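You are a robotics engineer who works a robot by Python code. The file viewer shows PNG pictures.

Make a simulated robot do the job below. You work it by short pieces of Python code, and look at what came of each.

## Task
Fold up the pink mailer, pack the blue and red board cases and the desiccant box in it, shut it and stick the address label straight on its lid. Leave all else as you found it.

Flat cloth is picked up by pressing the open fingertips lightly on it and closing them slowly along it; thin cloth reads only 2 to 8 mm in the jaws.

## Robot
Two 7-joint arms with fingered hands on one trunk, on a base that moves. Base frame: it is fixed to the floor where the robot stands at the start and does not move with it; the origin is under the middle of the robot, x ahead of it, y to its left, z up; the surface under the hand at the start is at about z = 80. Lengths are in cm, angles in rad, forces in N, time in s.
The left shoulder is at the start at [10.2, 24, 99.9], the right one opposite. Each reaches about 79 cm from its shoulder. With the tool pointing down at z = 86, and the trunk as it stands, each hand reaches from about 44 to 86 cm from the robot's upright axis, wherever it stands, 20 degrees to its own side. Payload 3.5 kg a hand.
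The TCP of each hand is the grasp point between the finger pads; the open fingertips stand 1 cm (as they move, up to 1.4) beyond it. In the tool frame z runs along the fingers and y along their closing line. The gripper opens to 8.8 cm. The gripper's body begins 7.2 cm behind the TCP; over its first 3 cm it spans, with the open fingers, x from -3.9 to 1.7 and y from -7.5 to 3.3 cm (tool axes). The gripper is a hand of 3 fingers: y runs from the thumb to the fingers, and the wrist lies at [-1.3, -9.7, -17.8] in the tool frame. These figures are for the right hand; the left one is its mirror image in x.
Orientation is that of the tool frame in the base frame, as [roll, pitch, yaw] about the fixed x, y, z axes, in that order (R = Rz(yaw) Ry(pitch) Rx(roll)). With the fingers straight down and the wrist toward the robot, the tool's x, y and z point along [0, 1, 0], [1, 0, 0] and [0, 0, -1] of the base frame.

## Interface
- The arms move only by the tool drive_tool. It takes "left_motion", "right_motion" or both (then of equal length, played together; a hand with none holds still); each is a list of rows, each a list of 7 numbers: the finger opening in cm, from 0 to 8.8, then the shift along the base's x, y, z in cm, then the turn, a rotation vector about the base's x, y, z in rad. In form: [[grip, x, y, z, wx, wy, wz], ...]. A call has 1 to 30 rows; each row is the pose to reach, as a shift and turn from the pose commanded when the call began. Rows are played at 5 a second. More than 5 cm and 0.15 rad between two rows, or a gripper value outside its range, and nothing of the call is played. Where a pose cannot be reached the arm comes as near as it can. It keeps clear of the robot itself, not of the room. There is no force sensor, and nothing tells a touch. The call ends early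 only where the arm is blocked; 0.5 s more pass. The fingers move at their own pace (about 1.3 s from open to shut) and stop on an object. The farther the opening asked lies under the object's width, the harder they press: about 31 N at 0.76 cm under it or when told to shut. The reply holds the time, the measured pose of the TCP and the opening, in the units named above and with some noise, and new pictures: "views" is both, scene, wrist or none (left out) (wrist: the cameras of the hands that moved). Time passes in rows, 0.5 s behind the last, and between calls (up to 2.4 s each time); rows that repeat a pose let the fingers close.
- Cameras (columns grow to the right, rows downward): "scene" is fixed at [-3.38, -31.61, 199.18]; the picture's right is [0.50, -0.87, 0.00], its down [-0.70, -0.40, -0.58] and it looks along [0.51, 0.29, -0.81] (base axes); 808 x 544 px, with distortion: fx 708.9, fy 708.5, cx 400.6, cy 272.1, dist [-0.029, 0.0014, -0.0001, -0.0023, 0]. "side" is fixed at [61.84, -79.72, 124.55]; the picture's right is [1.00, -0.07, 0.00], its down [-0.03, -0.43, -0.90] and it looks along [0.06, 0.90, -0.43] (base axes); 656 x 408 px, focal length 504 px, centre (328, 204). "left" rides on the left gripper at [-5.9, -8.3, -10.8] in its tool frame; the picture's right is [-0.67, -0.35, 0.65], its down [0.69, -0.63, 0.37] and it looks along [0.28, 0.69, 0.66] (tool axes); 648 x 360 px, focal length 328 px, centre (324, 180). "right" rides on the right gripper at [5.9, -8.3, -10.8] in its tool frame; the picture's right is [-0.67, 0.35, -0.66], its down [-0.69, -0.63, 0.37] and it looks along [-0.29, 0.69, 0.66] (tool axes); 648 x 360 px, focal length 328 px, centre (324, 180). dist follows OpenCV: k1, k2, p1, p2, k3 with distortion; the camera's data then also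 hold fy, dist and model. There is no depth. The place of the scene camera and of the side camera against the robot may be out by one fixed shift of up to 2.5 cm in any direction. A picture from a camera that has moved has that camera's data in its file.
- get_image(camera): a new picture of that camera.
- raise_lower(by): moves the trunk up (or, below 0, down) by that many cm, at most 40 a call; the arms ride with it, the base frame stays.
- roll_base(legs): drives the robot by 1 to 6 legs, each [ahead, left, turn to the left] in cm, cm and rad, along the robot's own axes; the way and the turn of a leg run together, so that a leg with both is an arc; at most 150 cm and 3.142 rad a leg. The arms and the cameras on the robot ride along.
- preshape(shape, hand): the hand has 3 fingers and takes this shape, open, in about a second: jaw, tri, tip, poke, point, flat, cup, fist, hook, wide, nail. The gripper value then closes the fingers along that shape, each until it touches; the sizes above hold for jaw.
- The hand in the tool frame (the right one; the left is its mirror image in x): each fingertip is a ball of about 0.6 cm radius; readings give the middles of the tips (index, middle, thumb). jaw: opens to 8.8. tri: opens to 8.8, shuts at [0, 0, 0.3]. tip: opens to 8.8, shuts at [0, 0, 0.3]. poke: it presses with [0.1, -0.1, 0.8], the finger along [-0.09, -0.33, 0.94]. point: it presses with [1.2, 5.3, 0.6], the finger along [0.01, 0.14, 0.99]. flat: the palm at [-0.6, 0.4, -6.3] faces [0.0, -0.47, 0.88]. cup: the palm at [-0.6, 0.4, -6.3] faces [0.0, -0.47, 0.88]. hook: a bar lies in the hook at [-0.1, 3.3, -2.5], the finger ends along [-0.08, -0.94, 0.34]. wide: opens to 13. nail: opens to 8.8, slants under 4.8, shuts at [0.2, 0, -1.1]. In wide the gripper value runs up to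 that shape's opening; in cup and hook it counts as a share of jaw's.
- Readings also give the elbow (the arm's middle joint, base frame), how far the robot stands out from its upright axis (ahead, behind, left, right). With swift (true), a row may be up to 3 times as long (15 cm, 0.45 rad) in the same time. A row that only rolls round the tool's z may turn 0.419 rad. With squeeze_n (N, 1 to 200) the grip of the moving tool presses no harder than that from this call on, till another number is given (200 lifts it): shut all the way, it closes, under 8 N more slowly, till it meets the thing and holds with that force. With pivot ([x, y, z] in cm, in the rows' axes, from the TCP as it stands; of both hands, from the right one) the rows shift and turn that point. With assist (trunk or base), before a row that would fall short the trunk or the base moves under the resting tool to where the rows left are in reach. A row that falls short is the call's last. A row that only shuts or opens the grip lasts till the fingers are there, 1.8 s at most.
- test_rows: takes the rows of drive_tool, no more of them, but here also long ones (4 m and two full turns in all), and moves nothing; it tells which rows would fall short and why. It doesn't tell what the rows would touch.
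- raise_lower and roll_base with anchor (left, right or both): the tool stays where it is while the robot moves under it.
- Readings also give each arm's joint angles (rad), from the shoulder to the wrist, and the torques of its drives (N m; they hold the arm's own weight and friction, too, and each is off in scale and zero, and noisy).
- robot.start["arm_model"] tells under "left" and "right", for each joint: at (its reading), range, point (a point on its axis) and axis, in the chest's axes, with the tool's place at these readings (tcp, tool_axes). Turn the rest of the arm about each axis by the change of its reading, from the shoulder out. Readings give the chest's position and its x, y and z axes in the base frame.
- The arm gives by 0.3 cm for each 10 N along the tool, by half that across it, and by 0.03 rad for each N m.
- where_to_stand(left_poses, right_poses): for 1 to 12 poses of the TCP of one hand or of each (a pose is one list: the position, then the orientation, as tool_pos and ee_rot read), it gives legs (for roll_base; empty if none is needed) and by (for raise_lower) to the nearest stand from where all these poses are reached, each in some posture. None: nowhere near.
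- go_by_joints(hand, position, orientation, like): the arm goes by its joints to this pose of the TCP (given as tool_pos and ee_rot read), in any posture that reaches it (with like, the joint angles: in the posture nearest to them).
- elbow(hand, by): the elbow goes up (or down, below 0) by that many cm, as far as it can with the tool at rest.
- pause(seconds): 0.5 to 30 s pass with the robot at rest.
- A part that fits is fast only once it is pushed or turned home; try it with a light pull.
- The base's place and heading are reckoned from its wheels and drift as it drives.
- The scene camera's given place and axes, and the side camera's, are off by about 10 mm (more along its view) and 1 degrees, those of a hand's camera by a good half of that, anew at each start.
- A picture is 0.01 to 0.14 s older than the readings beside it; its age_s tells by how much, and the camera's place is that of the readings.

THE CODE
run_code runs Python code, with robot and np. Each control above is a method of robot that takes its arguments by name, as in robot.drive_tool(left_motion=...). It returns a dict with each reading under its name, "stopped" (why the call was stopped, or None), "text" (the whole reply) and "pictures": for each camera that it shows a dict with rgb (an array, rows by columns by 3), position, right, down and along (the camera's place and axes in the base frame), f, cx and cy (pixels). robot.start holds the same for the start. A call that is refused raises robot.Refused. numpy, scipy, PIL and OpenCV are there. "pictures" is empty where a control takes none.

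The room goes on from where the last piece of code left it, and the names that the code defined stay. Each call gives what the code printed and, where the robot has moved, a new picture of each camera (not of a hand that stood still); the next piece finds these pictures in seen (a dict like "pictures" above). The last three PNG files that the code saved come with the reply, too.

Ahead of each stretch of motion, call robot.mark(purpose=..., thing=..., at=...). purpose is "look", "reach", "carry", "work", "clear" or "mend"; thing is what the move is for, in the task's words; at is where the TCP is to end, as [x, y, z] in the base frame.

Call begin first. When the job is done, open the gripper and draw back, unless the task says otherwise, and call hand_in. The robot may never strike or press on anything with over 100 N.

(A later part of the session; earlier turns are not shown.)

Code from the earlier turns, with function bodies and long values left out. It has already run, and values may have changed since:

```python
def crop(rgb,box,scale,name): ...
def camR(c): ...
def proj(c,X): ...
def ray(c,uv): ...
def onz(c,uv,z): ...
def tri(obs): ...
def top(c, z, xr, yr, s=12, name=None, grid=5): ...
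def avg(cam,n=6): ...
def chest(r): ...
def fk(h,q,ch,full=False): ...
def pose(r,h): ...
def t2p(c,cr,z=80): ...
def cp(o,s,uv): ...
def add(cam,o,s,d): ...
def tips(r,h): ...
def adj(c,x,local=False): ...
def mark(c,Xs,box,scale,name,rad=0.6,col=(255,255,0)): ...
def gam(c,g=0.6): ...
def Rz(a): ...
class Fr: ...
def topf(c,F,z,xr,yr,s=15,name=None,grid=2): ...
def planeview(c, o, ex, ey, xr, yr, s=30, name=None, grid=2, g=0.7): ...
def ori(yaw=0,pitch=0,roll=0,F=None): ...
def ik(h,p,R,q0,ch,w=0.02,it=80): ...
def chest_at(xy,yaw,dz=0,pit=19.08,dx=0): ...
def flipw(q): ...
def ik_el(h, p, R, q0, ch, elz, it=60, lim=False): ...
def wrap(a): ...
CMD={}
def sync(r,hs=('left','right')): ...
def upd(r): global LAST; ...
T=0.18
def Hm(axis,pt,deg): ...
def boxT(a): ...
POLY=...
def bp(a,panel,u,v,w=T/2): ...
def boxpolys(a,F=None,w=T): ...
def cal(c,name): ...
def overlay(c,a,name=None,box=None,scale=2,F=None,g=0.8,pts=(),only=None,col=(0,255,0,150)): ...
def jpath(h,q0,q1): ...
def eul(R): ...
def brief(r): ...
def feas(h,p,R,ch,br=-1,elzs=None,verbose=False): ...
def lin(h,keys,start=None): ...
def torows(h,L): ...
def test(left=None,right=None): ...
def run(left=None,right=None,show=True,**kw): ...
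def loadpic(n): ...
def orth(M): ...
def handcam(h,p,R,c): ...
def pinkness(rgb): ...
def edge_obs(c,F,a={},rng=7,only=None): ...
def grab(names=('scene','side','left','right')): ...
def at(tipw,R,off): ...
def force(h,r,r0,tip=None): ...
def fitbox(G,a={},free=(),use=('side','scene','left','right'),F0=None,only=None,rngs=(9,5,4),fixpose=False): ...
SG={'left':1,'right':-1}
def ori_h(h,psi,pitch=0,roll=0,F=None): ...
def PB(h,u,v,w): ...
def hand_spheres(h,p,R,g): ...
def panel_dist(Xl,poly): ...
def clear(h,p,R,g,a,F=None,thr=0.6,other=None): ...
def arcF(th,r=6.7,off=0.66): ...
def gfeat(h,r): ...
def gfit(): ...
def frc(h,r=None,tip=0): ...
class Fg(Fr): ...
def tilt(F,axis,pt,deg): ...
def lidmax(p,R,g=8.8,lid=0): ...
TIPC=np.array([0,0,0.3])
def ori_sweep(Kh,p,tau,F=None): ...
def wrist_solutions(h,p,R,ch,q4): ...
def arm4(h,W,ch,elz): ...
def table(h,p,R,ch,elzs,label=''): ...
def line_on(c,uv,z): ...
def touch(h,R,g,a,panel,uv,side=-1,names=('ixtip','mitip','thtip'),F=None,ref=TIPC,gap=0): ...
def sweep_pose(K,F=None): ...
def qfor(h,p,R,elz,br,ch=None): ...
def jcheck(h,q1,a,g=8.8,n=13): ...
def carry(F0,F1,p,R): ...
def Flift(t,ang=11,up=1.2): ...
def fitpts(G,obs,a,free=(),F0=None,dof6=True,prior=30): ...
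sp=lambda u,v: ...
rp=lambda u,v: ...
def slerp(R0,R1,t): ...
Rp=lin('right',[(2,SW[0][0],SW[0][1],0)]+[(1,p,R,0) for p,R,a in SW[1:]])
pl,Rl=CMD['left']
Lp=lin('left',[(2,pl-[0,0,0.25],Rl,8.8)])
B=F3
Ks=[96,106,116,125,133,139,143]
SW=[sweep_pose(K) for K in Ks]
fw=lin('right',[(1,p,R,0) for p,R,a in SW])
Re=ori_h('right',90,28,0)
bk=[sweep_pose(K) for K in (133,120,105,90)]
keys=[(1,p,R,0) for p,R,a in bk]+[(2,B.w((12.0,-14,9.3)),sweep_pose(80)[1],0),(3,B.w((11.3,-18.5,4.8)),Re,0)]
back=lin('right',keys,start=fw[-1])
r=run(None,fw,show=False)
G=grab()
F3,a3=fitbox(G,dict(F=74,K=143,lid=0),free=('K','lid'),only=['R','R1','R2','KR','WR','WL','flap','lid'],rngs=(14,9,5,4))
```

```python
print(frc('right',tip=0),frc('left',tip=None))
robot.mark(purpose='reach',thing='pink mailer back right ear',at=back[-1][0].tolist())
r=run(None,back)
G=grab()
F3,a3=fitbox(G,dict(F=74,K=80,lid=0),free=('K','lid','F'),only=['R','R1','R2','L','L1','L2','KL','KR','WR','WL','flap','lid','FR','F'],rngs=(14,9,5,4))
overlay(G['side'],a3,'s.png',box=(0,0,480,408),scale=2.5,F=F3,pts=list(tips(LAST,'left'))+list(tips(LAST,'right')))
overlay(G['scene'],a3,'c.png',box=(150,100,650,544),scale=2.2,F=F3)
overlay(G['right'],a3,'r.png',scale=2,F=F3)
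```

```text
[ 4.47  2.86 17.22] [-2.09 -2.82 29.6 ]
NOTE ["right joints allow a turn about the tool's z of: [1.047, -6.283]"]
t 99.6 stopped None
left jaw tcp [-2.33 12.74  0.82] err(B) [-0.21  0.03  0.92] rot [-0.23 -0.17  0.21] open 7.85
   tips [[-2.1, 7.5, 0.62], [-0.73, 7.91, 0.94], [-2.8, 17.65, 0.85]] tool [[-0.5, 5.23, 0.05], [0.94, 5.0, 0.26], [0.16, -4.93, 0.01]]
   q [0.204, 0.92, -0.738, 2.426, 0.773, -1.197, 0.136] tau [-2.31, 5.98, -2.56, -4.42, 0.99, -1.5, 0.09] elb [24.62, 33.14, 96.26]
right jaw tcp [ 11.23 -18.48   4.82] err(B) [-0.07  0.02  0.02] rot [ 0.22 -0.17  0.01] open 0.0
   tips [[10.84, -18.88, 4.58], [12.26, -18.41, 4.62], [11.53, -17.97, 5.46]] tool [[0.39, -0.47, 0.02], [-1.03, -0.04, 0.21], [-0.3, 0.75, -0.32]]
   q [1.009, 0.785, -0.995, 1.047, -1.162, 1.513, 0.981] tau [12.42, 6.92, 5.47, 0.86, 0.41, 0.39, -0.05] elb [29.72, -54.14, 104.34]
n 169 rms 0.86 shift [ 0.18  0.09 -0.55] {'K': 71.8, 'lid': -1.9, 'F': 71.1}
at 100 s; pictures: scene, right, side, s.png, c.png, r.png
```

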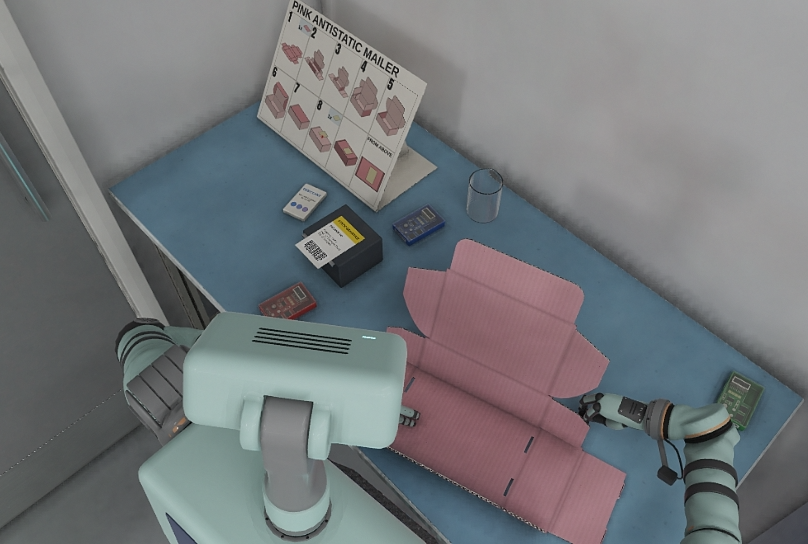

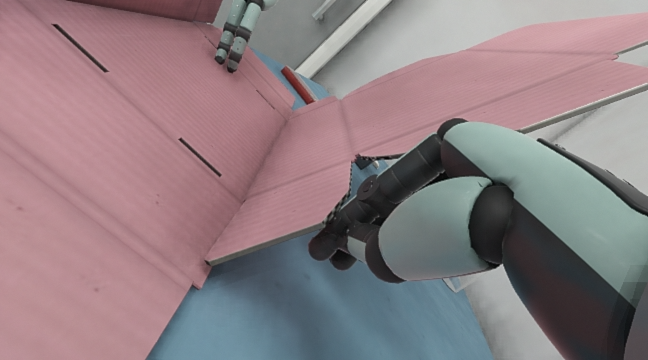

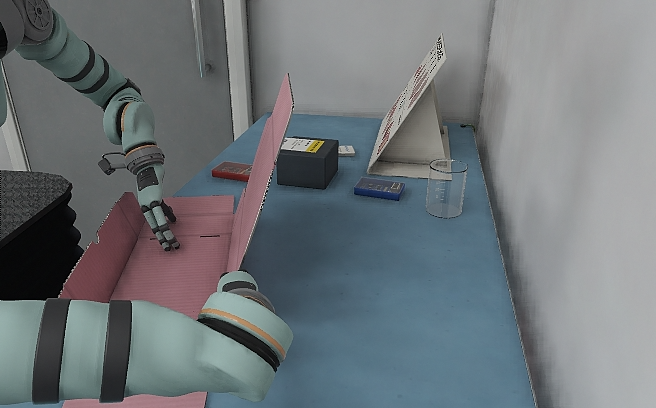

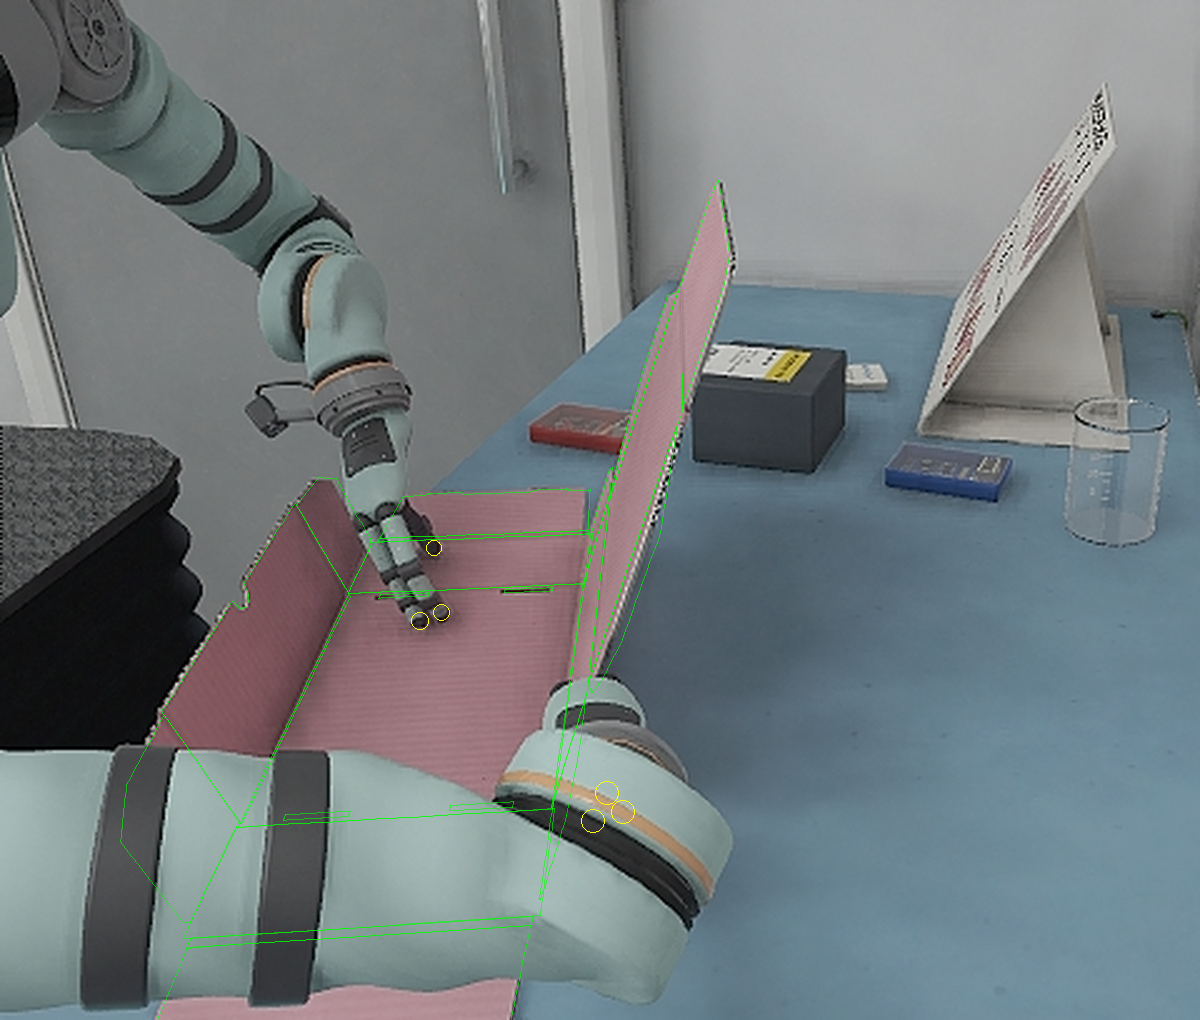

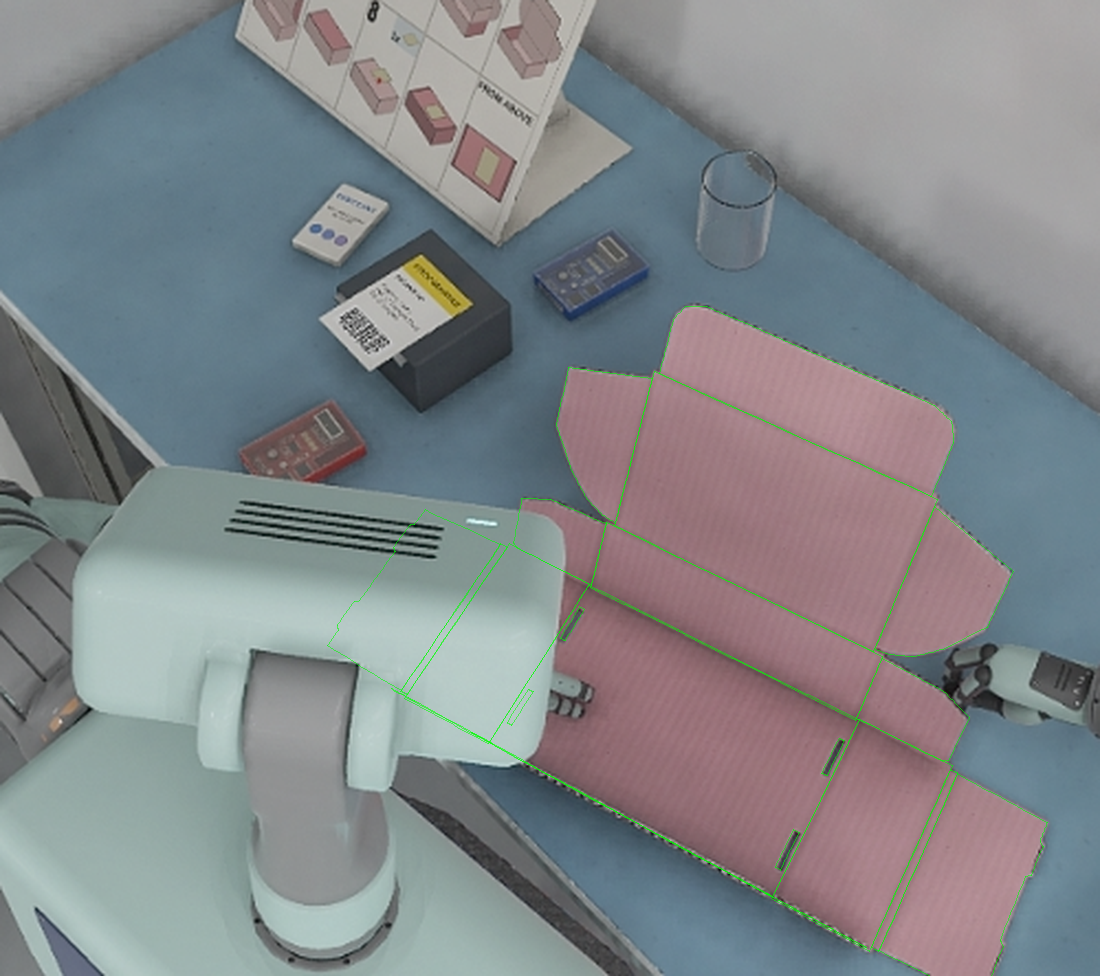

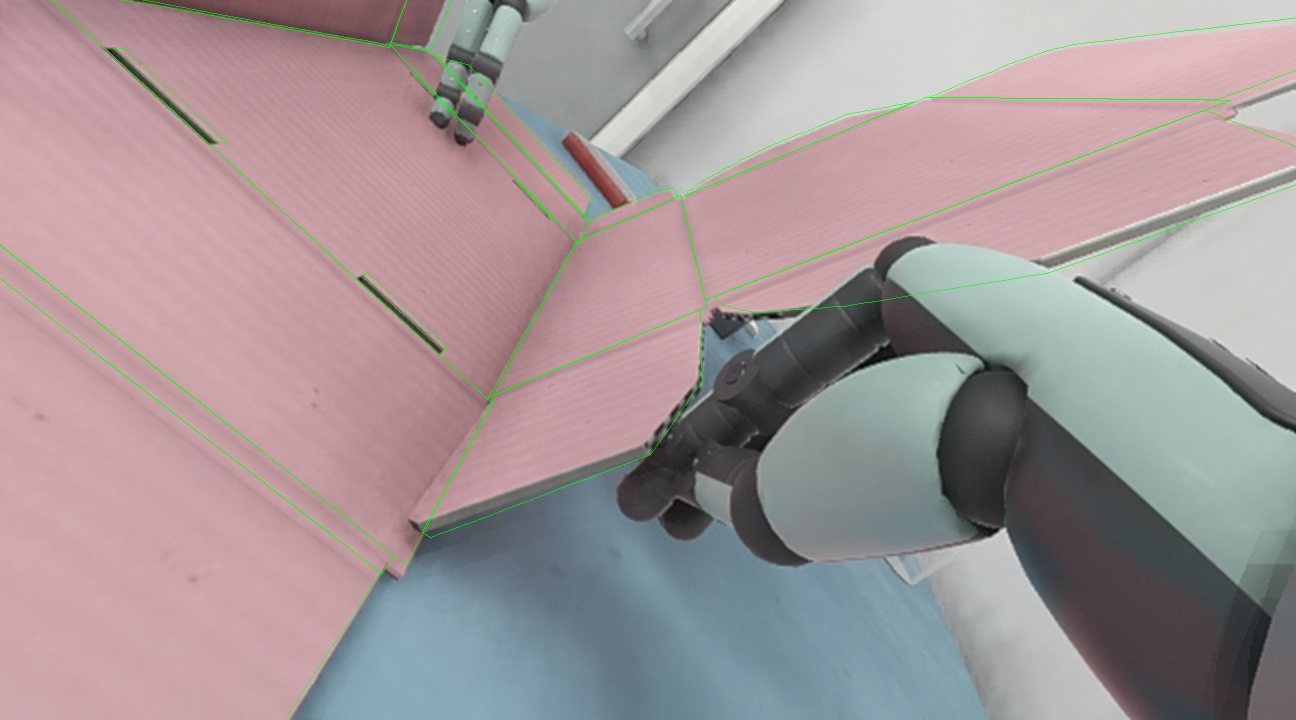

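```python
B=F3
def contact(h,R,g,a,panel,uv,ref=TIPC,side=-1,F=None,gap=0.0,names=None):
    F=F or B; M=boxT(a)[panel]; X0=F.w((M@np.array([uv[0],uv[1],T/2,1]))[:3]); n=F.R@M[:3,2]*side; Mi=np.linalg.inv(M)
    N,X,rad=hand_spheres(h,X0-R@ref,R,g); Xl=(np.c_[F.l(X),np.ones(len(X))]@Mi.T)[:,:3]
    idx=[i for i,s in enumerate(N) if names is None or s.startswith(names)]
    for d in np.arange(7,-3,-0.02):
        dd=panel_dist(Xl[idx]+[0,0,d*side],POLY[panel])-rad[idx]
        if dd.min()<gap: break
    return X0-R@ref+n*d,N[idx[dd.argmin()]]
def ear_path(h,wall,angs,R,a0,rh=3.6,r=5.9,soft=14):
    s=SG[h]; ear=wall+('L' if s>0 else 'R'); out=[]
    for an in angs:
        a={**a0,ear:an,wall:a0[wall]+soft*min(max(an,0)/63,1)*np.cos(np.radians(an))}
        p,nm=contact(h,R,0,a,ear,((8.05+rh)*(1 if wall=='K' else -1),s*(12.05+r)))
        out.append((p,R,a,nm))
    return out
A=dict(F=71,K=72,lid=-2)
Re=ori_h('right',90,36,0)
EP=ear_path('right','K',[0,22,46,70,93,113,127,136],Re,A)
for p,R,a,nm in EP: print(a['KR'],round(a['K']),B.l(p).round(1),nm,clear('right',p,R,0,a,thr=0.5))
print(B.l(CMD['right'][0]))
```

```text
0 72 [ 11.5 -18.1   3. ] ix2 ['KR:ix2 -0.01']
22 77 [  8.6 -18.5   3.9] ix2 ['KR:ix2 -0.01']
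46 79 [  5.8 -17.6   4.4] ix1 ['KR:ix1 -0.02']
70 77 [  4.  -15.6   5. ] ix1 ['KR:ix1 -0.02']
93 71 [  3.6 -13.1   5.7] mitip ['KR:mitip -0.00']
113 67 [  4.  -11.2   6. ] mitip ['KR:mitip -0.01']
127 64 [ 4.7 -9.8  6. ] mitip ['KR:mitip -0.02']
136 62 [ 5.2 -9.   5.9] mitip ['KR:mitip -0.01']
[ 11.3  -18.48   4.8 ]
at 100 s; pictures: none, as the robot has not moved
```

```python
Rp=lin('right',[(1,p,R,0) for p,R,a,nm in EP[1:]])
robot.mark(purpose='work',thing='pink mailer back right ear (fold in)',at=Rp[-1][0].tolist())
r=run(None,Rp)
print(frc('right',tip=1))
G=grab()
a=EP[-1][2]
F3,a3=fitbox(G,a,free=('K','lid'),only=['R','R1','R2','L','L1','L2','KL','WR','WL','flap','lid','FR','F'],rngs=(14,9,5,4))
overlay(G['side'],a3,'s.png',box=(0,0,480,408),scale=2.5,F=F3,pts=list(tips(LAST,'left'))+list(tips(LAST,'right')))
overlay(G['scene'],a3,'c.png',box=(350,250,650,544),scale=3.5,F=F3)
overlay(G['right'],a3,'r.png',scale=2,F=F3)
```

```text
NOTE ["right joints allow a turn about the tool's z of: [0.698, -6.283]"]
t 102.7 stopped None
left jaw tcp [-2.64 12.6   0.81] err(B) [-0.22 -0.01  0.91] rot [-0.44 -0.2   0.19] open 7.85
   tips [[-2.32, 7.48, 0.6], [-0.99, 7.78, 0.95], [-3.25, 17.49, 0.84]] tool [[-0.45, 5.11, 0.1], [0.94, 5.0, 0.26], [0.08, -4.93, -0.04]]
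   q [0.202, 0.92, -0.737, 2.424, 0.771, -1.192, 0.134] tau [-3.17, 6.52, -2.27, -4.56, 0.79, -1.75, 0.01] elb [24.62, 33.14, 96.26]
right jaw tcp [ 5.18 -8.87  5.85] err(B) [-0.05  0.1  -0.07] rot [ 0.13 -0.29  0.04] open 0.0
   tips [[4.76, -9.29, 5.44], [5.96, -8.76, 5.72], [5.28, -8.33, 6.59]] tool [[0.42, -0.58, 0.08], [-0.78, 0.01, 0.18], [-0.1, 0.87, -0.28]]
   q [0.829, 0.803, -0.932, 1.487, -1.079, 1.159, 1.246] tau [10.97, 4.96, 5.52, 1.56, 0.39, 0.08, -0.01] elb [25.68, -55.28, 100.68]
[ 0.44 -0.41  0.6 ]
n 193 rms 1.30 shift [-0.09 -0.03  0.16] {'K': 55.3, 'lid': -3.4}
at 103 s; pictures: scene, right, side, s.png, c.png, r.png
```

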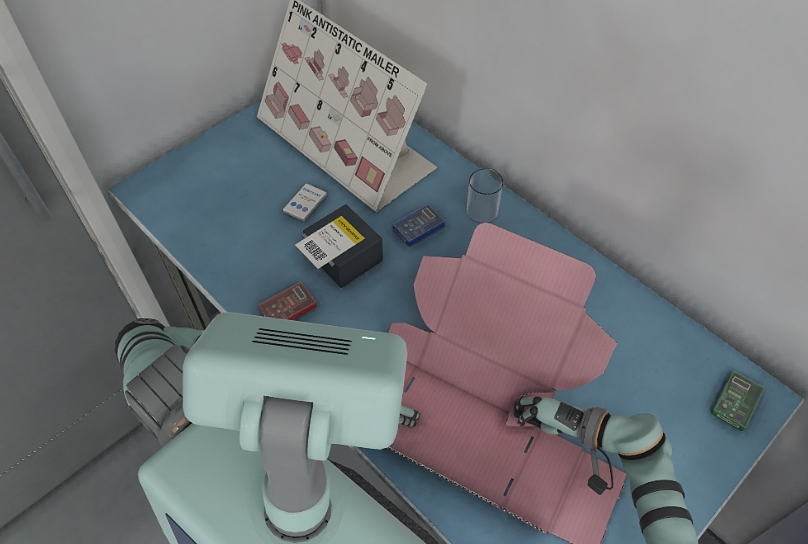

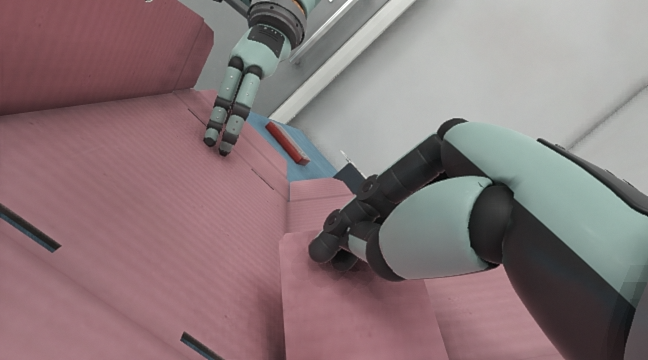

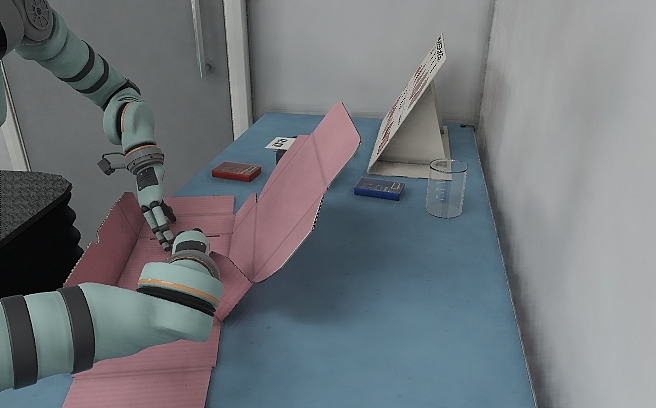

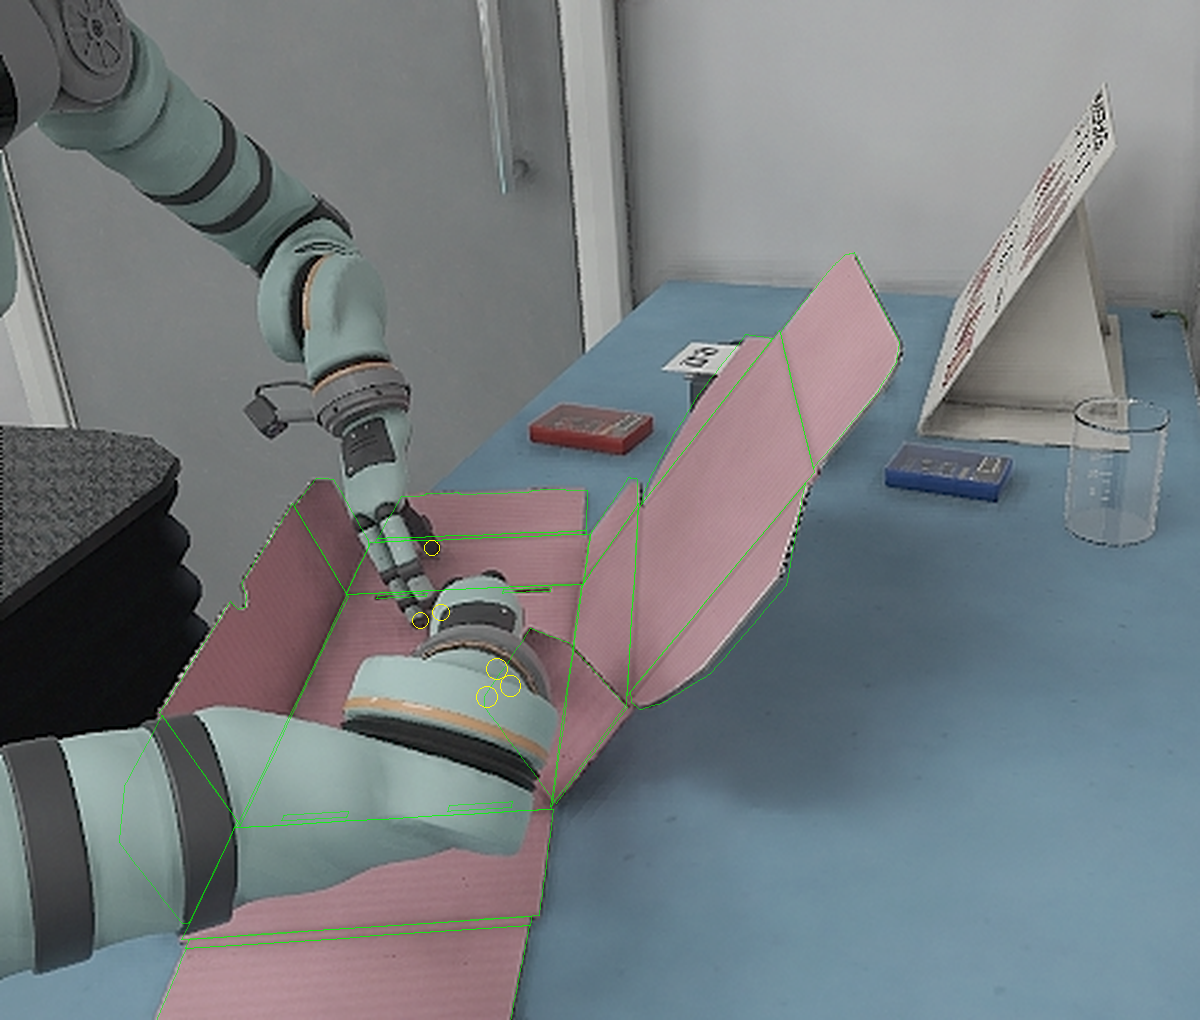

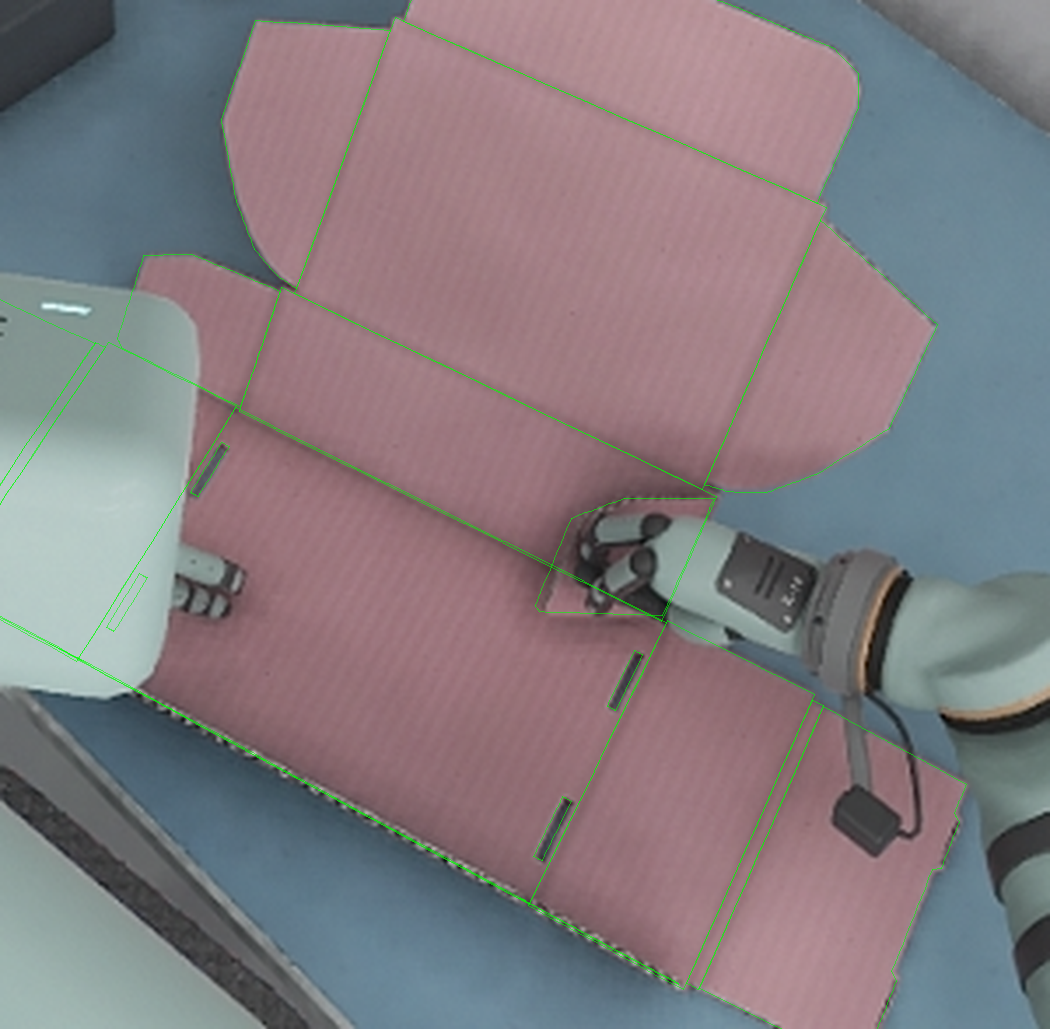

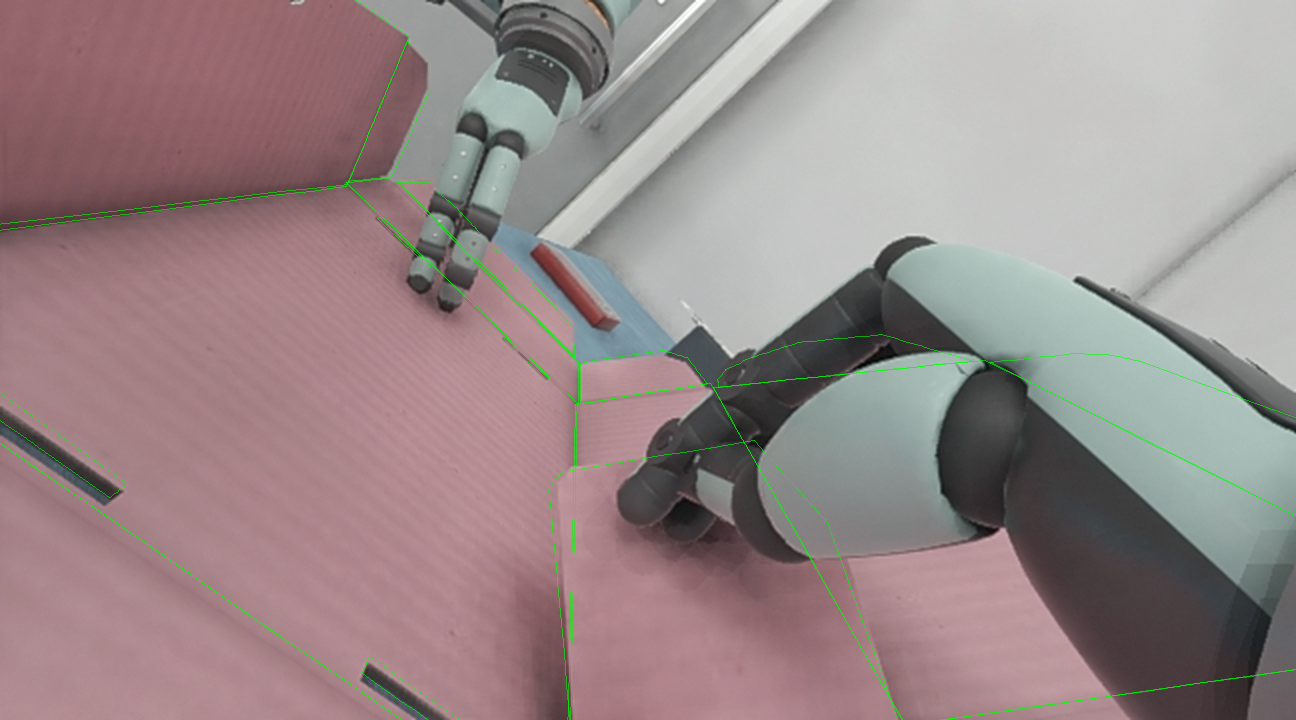

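```python
pts=[]
for an,K in((136,55.3),(143,54),(150,53)):
    p,nm=contact('right',Re,0,{**A,'K':K,'KR':an},'KR',(8.05+3.6,-(12.05+5.9))); print(an,B.l(p),nm); pts.append(p)
Rp=lin('right',[(1,pts[1],Re,0),(1,pts[2],Re,0)])
robot.mark(purpose='work',thing='pink mailer back right ear (fold in)',at=Rp[-1][0].tolist())
r=run(None,Rp)
print(frc('right',tip=1))
G=grab()
F3,a3=fitbox(G,{**A,'K':50,'KR':140},free=('K','lid'),only=['R','R1','R2','L','L1','L2','KL','WR','WL','flap','lid','FR','F'],rngs=(14,9,5,4))
overlay(G['side'],a3,'s.png',box=(100,100,380,408),scale=3,F=F3,pts=list(tips(LAST,'left'))+list(tips(LAST,'right')))
overlay(G['scene'],a3,'c.png',box=(450,330,650,500),scale=5,F=F3)
overlay(G['right'],a3,'r.png',scale=2,F=F3)
```

```text
136 [ 5.93 -8.93  6.18] mitip
143 [ 6.43 -8.32  5.96] mitip
150 [ 6.95 -7.78  5.67] mitip
NOTE ["right joints allow a turn about the tool's z of: [0.698, -6.283]"]
t 104.0 stopped None
left jaw tcp [-2.64 12.61  0.82] err(B) [-0.22  0.    0.92] rot [-0.42 -0.32  0.19] open 7.88
   tips [[-2.37, 7.42, 0.53], [-0.99, 7.79, 0.96], [-3.25, 17.5, 0.85]] tool [[-0.53, 5.17, 0.15], [0.94, 5.0, 0.26], [0.08, -4.93, -0.04]]
   q [0.202, 0.918, -0.737, 2.426, 0.768, -1.194, 0.136] tau [-2.45, 6.9, -2.16, -5.22, 0.78, -1.85, -0.01] elb [24.28, 33.4, 96.16]
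right jaw tcp [ 6.93 -7.76  5.71] err(B) [-0.02  0.02  0.04] rot [ 0.3  -0.11  0.1 ] open 0.0
   tips [[6.48, -8.4, 5.42], [7.82, -7.72, 5.6], [7.0, -7.11, 6.5]] tool [[0.45, -0.69, -0.15], [-0.89, -0.04, 0.11], [-0.07, 0.99, -0.25]]
   q [0.874, 0.742, -0.948, 1.403, -1.084, 1.176, 1.236] tau [10.86, 5.45, 5.78, 1.94, 0.44, 0.04, 0.05] elb [27.43, -53.74, 100.7]
[0.58 0.7  0.  ]
n 191 rms 1.21 shift [-0.15 -0.06  0.33] {'K': 43.6, 'lid': 0.2}
at 104 s; pictures: scene, right, side, s.png, c.png, r.png
```

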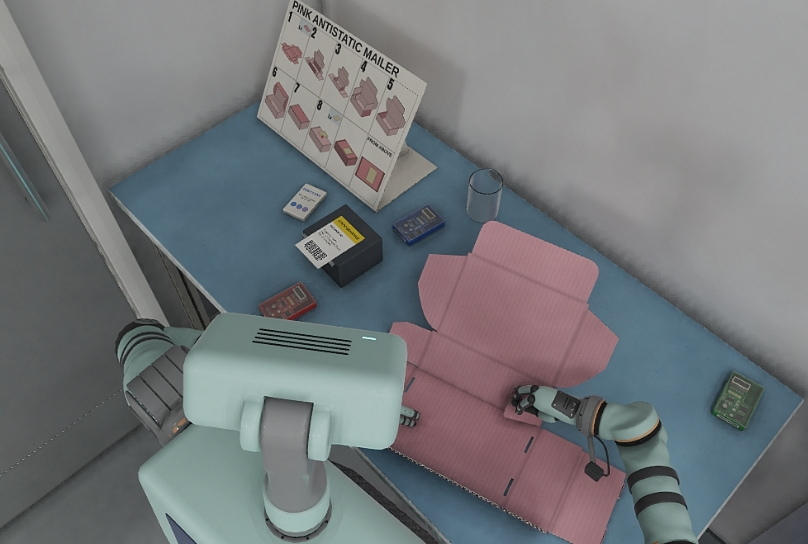

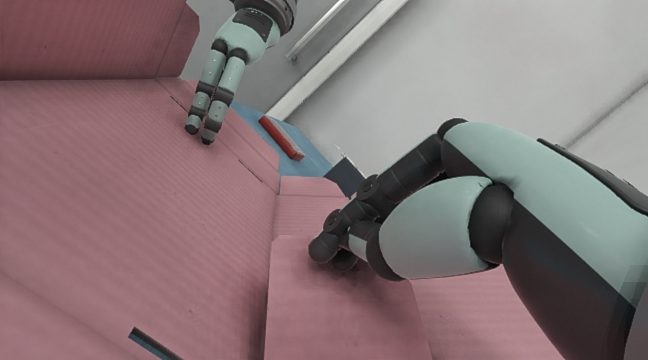

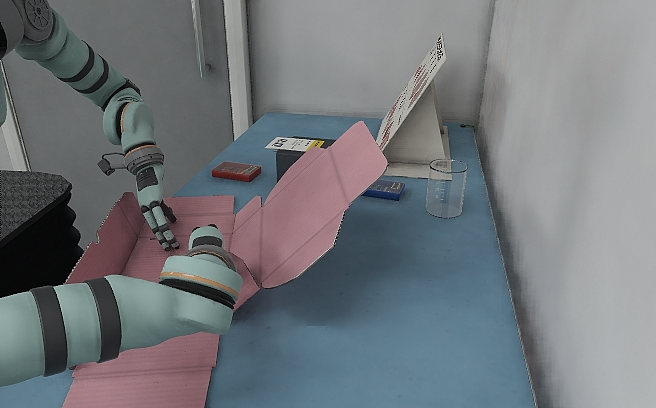

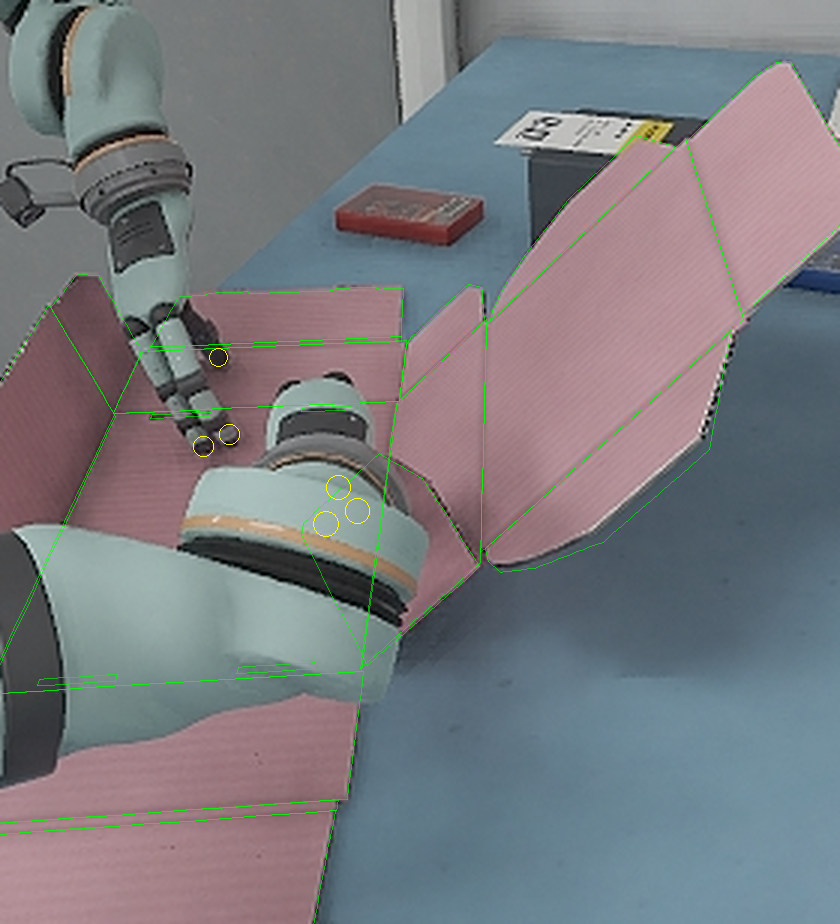

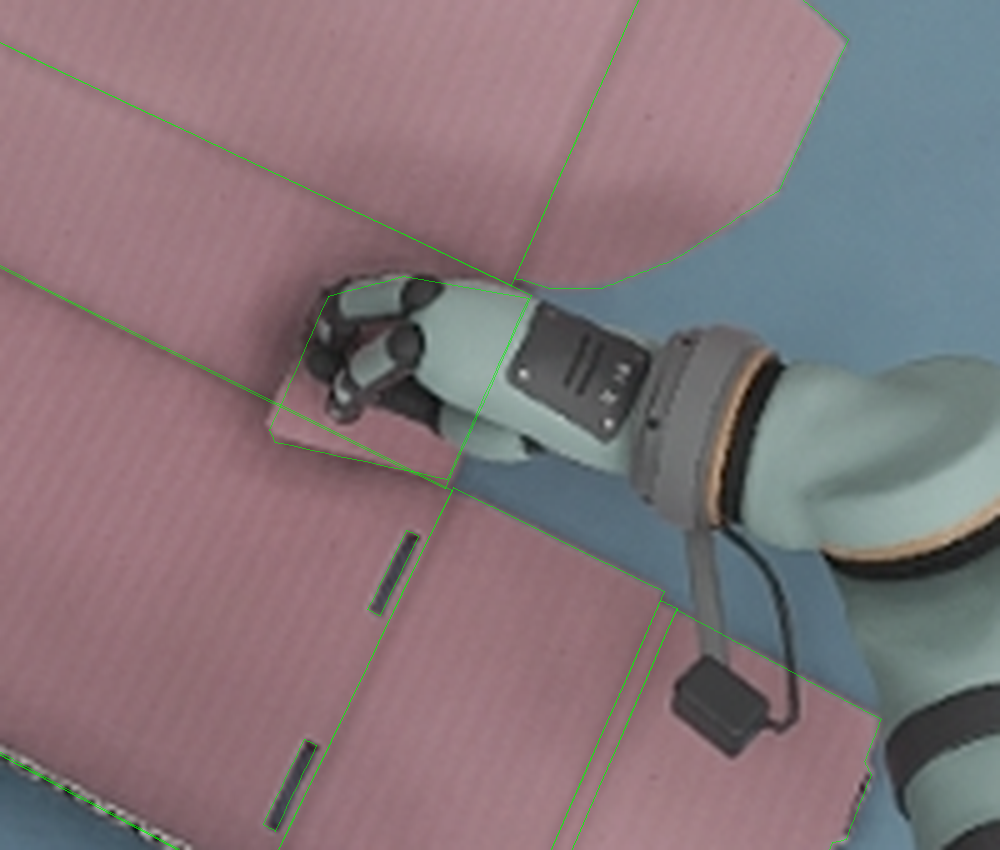

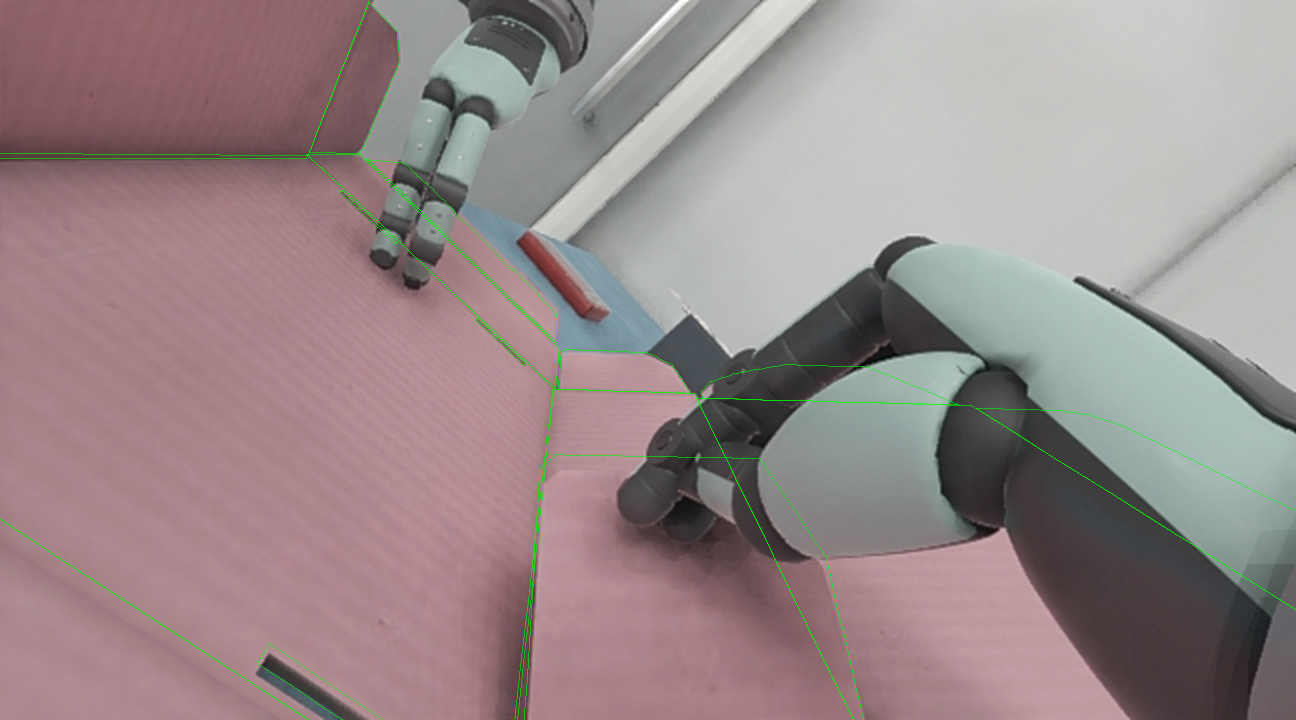

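```python
B=F3
A=dict(F=71,K=70,lid=-2,KR=74)
EF=ear_path('right','F',[0,22,46,70,93,113,127,137],Re,A,soft=16)
for p,R,a,nm in EF: print(a['FR'],round(a['F']),B.l(p).round(1),nm,clear('right',p,R,0,a,thr=0.6))
go=lin('right',[(1,B.w((4.8,-9.5,5.9)),Re,0),(1,B.w((3.2,-13,5.7)),Re,0),(1,B.w((1.5,-16.8,5.3)),Re,0),(1,B.w((-1.8,-19.6,4.9)),Re,0),(1,B.w((-5.6,-21.4,4.5)),Re,0),(1,B.w((-9.6,-22,4.1)),Re,0),(1,B.w((-12.3,-21.0,3.7)),Re,0),(1,B.w((-12.3,-18.4,3.5)),Re,0)])
for i,(p,R,g) in enumerate(go): print(i,B.l(p).round(1),clear('right',p,R,0,A,thr=0.8))
Rp=go+lin('right',[(1,p,R,0) for p,R,a,nm in EF[1:]],start=go[-1])
r=test(None,Rp)
```

```text
0 71 [-12.  -18.1   2.8] mi2 ['FR:mi2 -0.00']
22 76 [ -9.  -18.6   3.8] mi2 ['FR:mi2 -0.01']
46 79 [ -5.9 -17.8   4.4] mi1 ['FR:mi1 -0.01']
70 76 [ -4.  -15.7   5. ] mi1 ['FR:mi1 -0.00']
93 70 [ -3.7 -13.1   5.7] ixtip ['FR:ixtip -0.01']
113 65 [ -4.3 -11.    6.1] ixtip ['FR:ixtip -0.01']
127 61 [-5.  -9.6  6.1] ixtip ['FR:ixtip -0.01']
137 59 [-5.7 -8.7  5.9] ixtip ['FR:ixtip -0.01']
0 [ 4.8 -9.5  5.9] ['KR:th2 -0.95']
1 [  3.2 -13.    5.7] ['KR:th0 -0.78']
2 [  1.5 -16.8   5.3] []
3 [ -1.8 -19.6   4.9] []
4 [ -5.6 -21.4   4.5] []
5 [ -9.6 -22.    4.1] []
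6 [-12.3 -21.    3.7] []
7 [-12.3 -18.4   3.5] ['FR:mi1 0.36']
every row is in reach
right fingertips at the last pose, as now bent (base frame): [[37.5, -24.5, 85.6], [38.8, -23.8, 85.7], [38.0, -23.3, 86.9]]
at 106 s; pictures: scene, side
```

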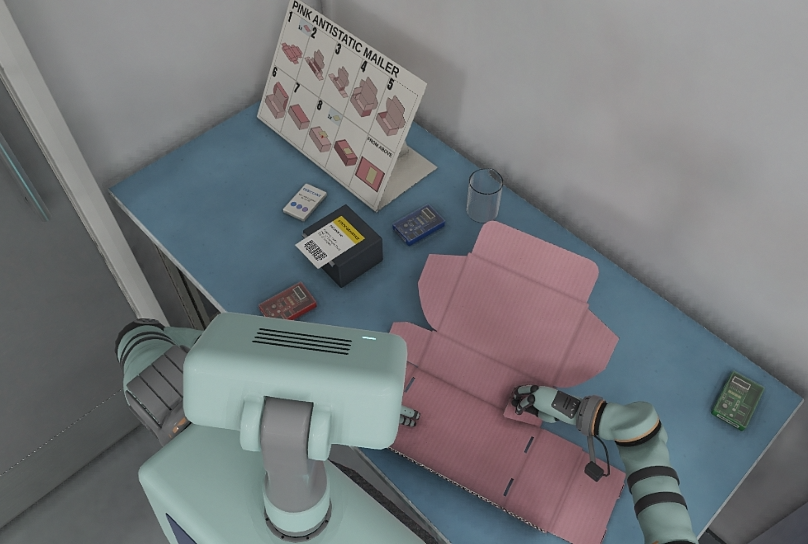

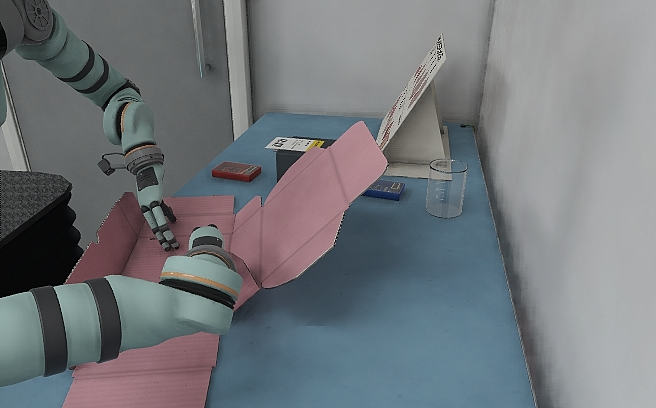

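```python
robot.mark(purpose='reach',thing='pink mailer front right ear',at=go[-1][0].tolist())
r=run(None,go,show=False)
Gk=grab()
pe,nm=contact('right',Re,0,{**A,'F':55,'FR':136},'FR',(-8.05-3.6,-(12.05+5.9)))
Rp=lin('right',[(1,p,R,0) for p,R,a,nm in EF[1:-1]]+[(1,pe,Re,0)])
robot.mark(purpose='work',thing='pink mailer front right ear (fold in)',at=pe.tolist())
r=run(None,Rp)
G=grab()
F3,a3=fitbox(G,{**A,'F':55,'FR':135},free=('K','lid','F'),only=['R','R1','R2','L','L1','L2','KL','WR','WL','flap','lid','F','FL'],rngs=(14,9,5,4))
overlay(G['side'],a3,'s.png',box=(0,60,380,408),scale=3,F=F3,pts=list(tips(LAST,'left'))+list(tips(LAST,'right')))
overlay(G['scene'],a3,'c.png',box=(400,330,650,544),scale=4.5,F=F3)
overlay(Gk['right'],{**a3,'F':71,'FR':0},'r.png',scale=2,F=F3)
```

```text
NOTE ["right joints allow a turn about the tool's z of: [1.745, -3.142]"]
NOTE ["right joints allow a turn about the tool's z of: [0.698, -3.665]"]
t 110.9 stopped None
left jaw tcp [-2.41 12.66  0.83] err(B) [-0.22 -0.02  0.93] rot [-0.26 -0.35  0.19] open 7.95
   tips [[-2.16, 7.46, 0.6], [-0.79, 7.83, 0.96], [-2.98, 17.6, 0.82]] tool [[-0.5, 5.19, 0.08], [0.94, 5.0, 0.26], [0.08, -4.97, 0.02]]
   q [0.202, 0.916, -0.738, 2.421, 0.766, -1.194, 0.134] tau [-3.19, 6.96, -2.42, -4.49, 0.96, -1.56, 0.03] elb [24.39, 33.32, 96.05]
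right jaw tcp [-6.11 -8.77  6.15] err(B) [-0.01 -0.01  0.06] rot [ 0.3  -0.23  0.04] open 0.0
   tips [[-6.65, -8.77, 5.88], [-5.23, -9.03, 5.92], [-5.93, -8.25, 6.76]] tool [[0.54, -0.16, 0.22], [-0.88, -0.34, 0.04], [-0.18, 0.78, -0.18]]
   q [0.572, 1.014, -0.895, 1.95, -1.105, 0.932, 1.382] tau [7.14, 5.29, 5.63, 2.4, 0.55, 0.23, 0.0] elb [17.63, -60.13, 101.43]
n 106 rms 0.59 shift [-0.06  0.03  0.1 ] {'K': 39.9, 'lid': 4.7, 'F': 55.0}
at 111 s; pictures: scene, right, side, s.png, c.png, r.png
```

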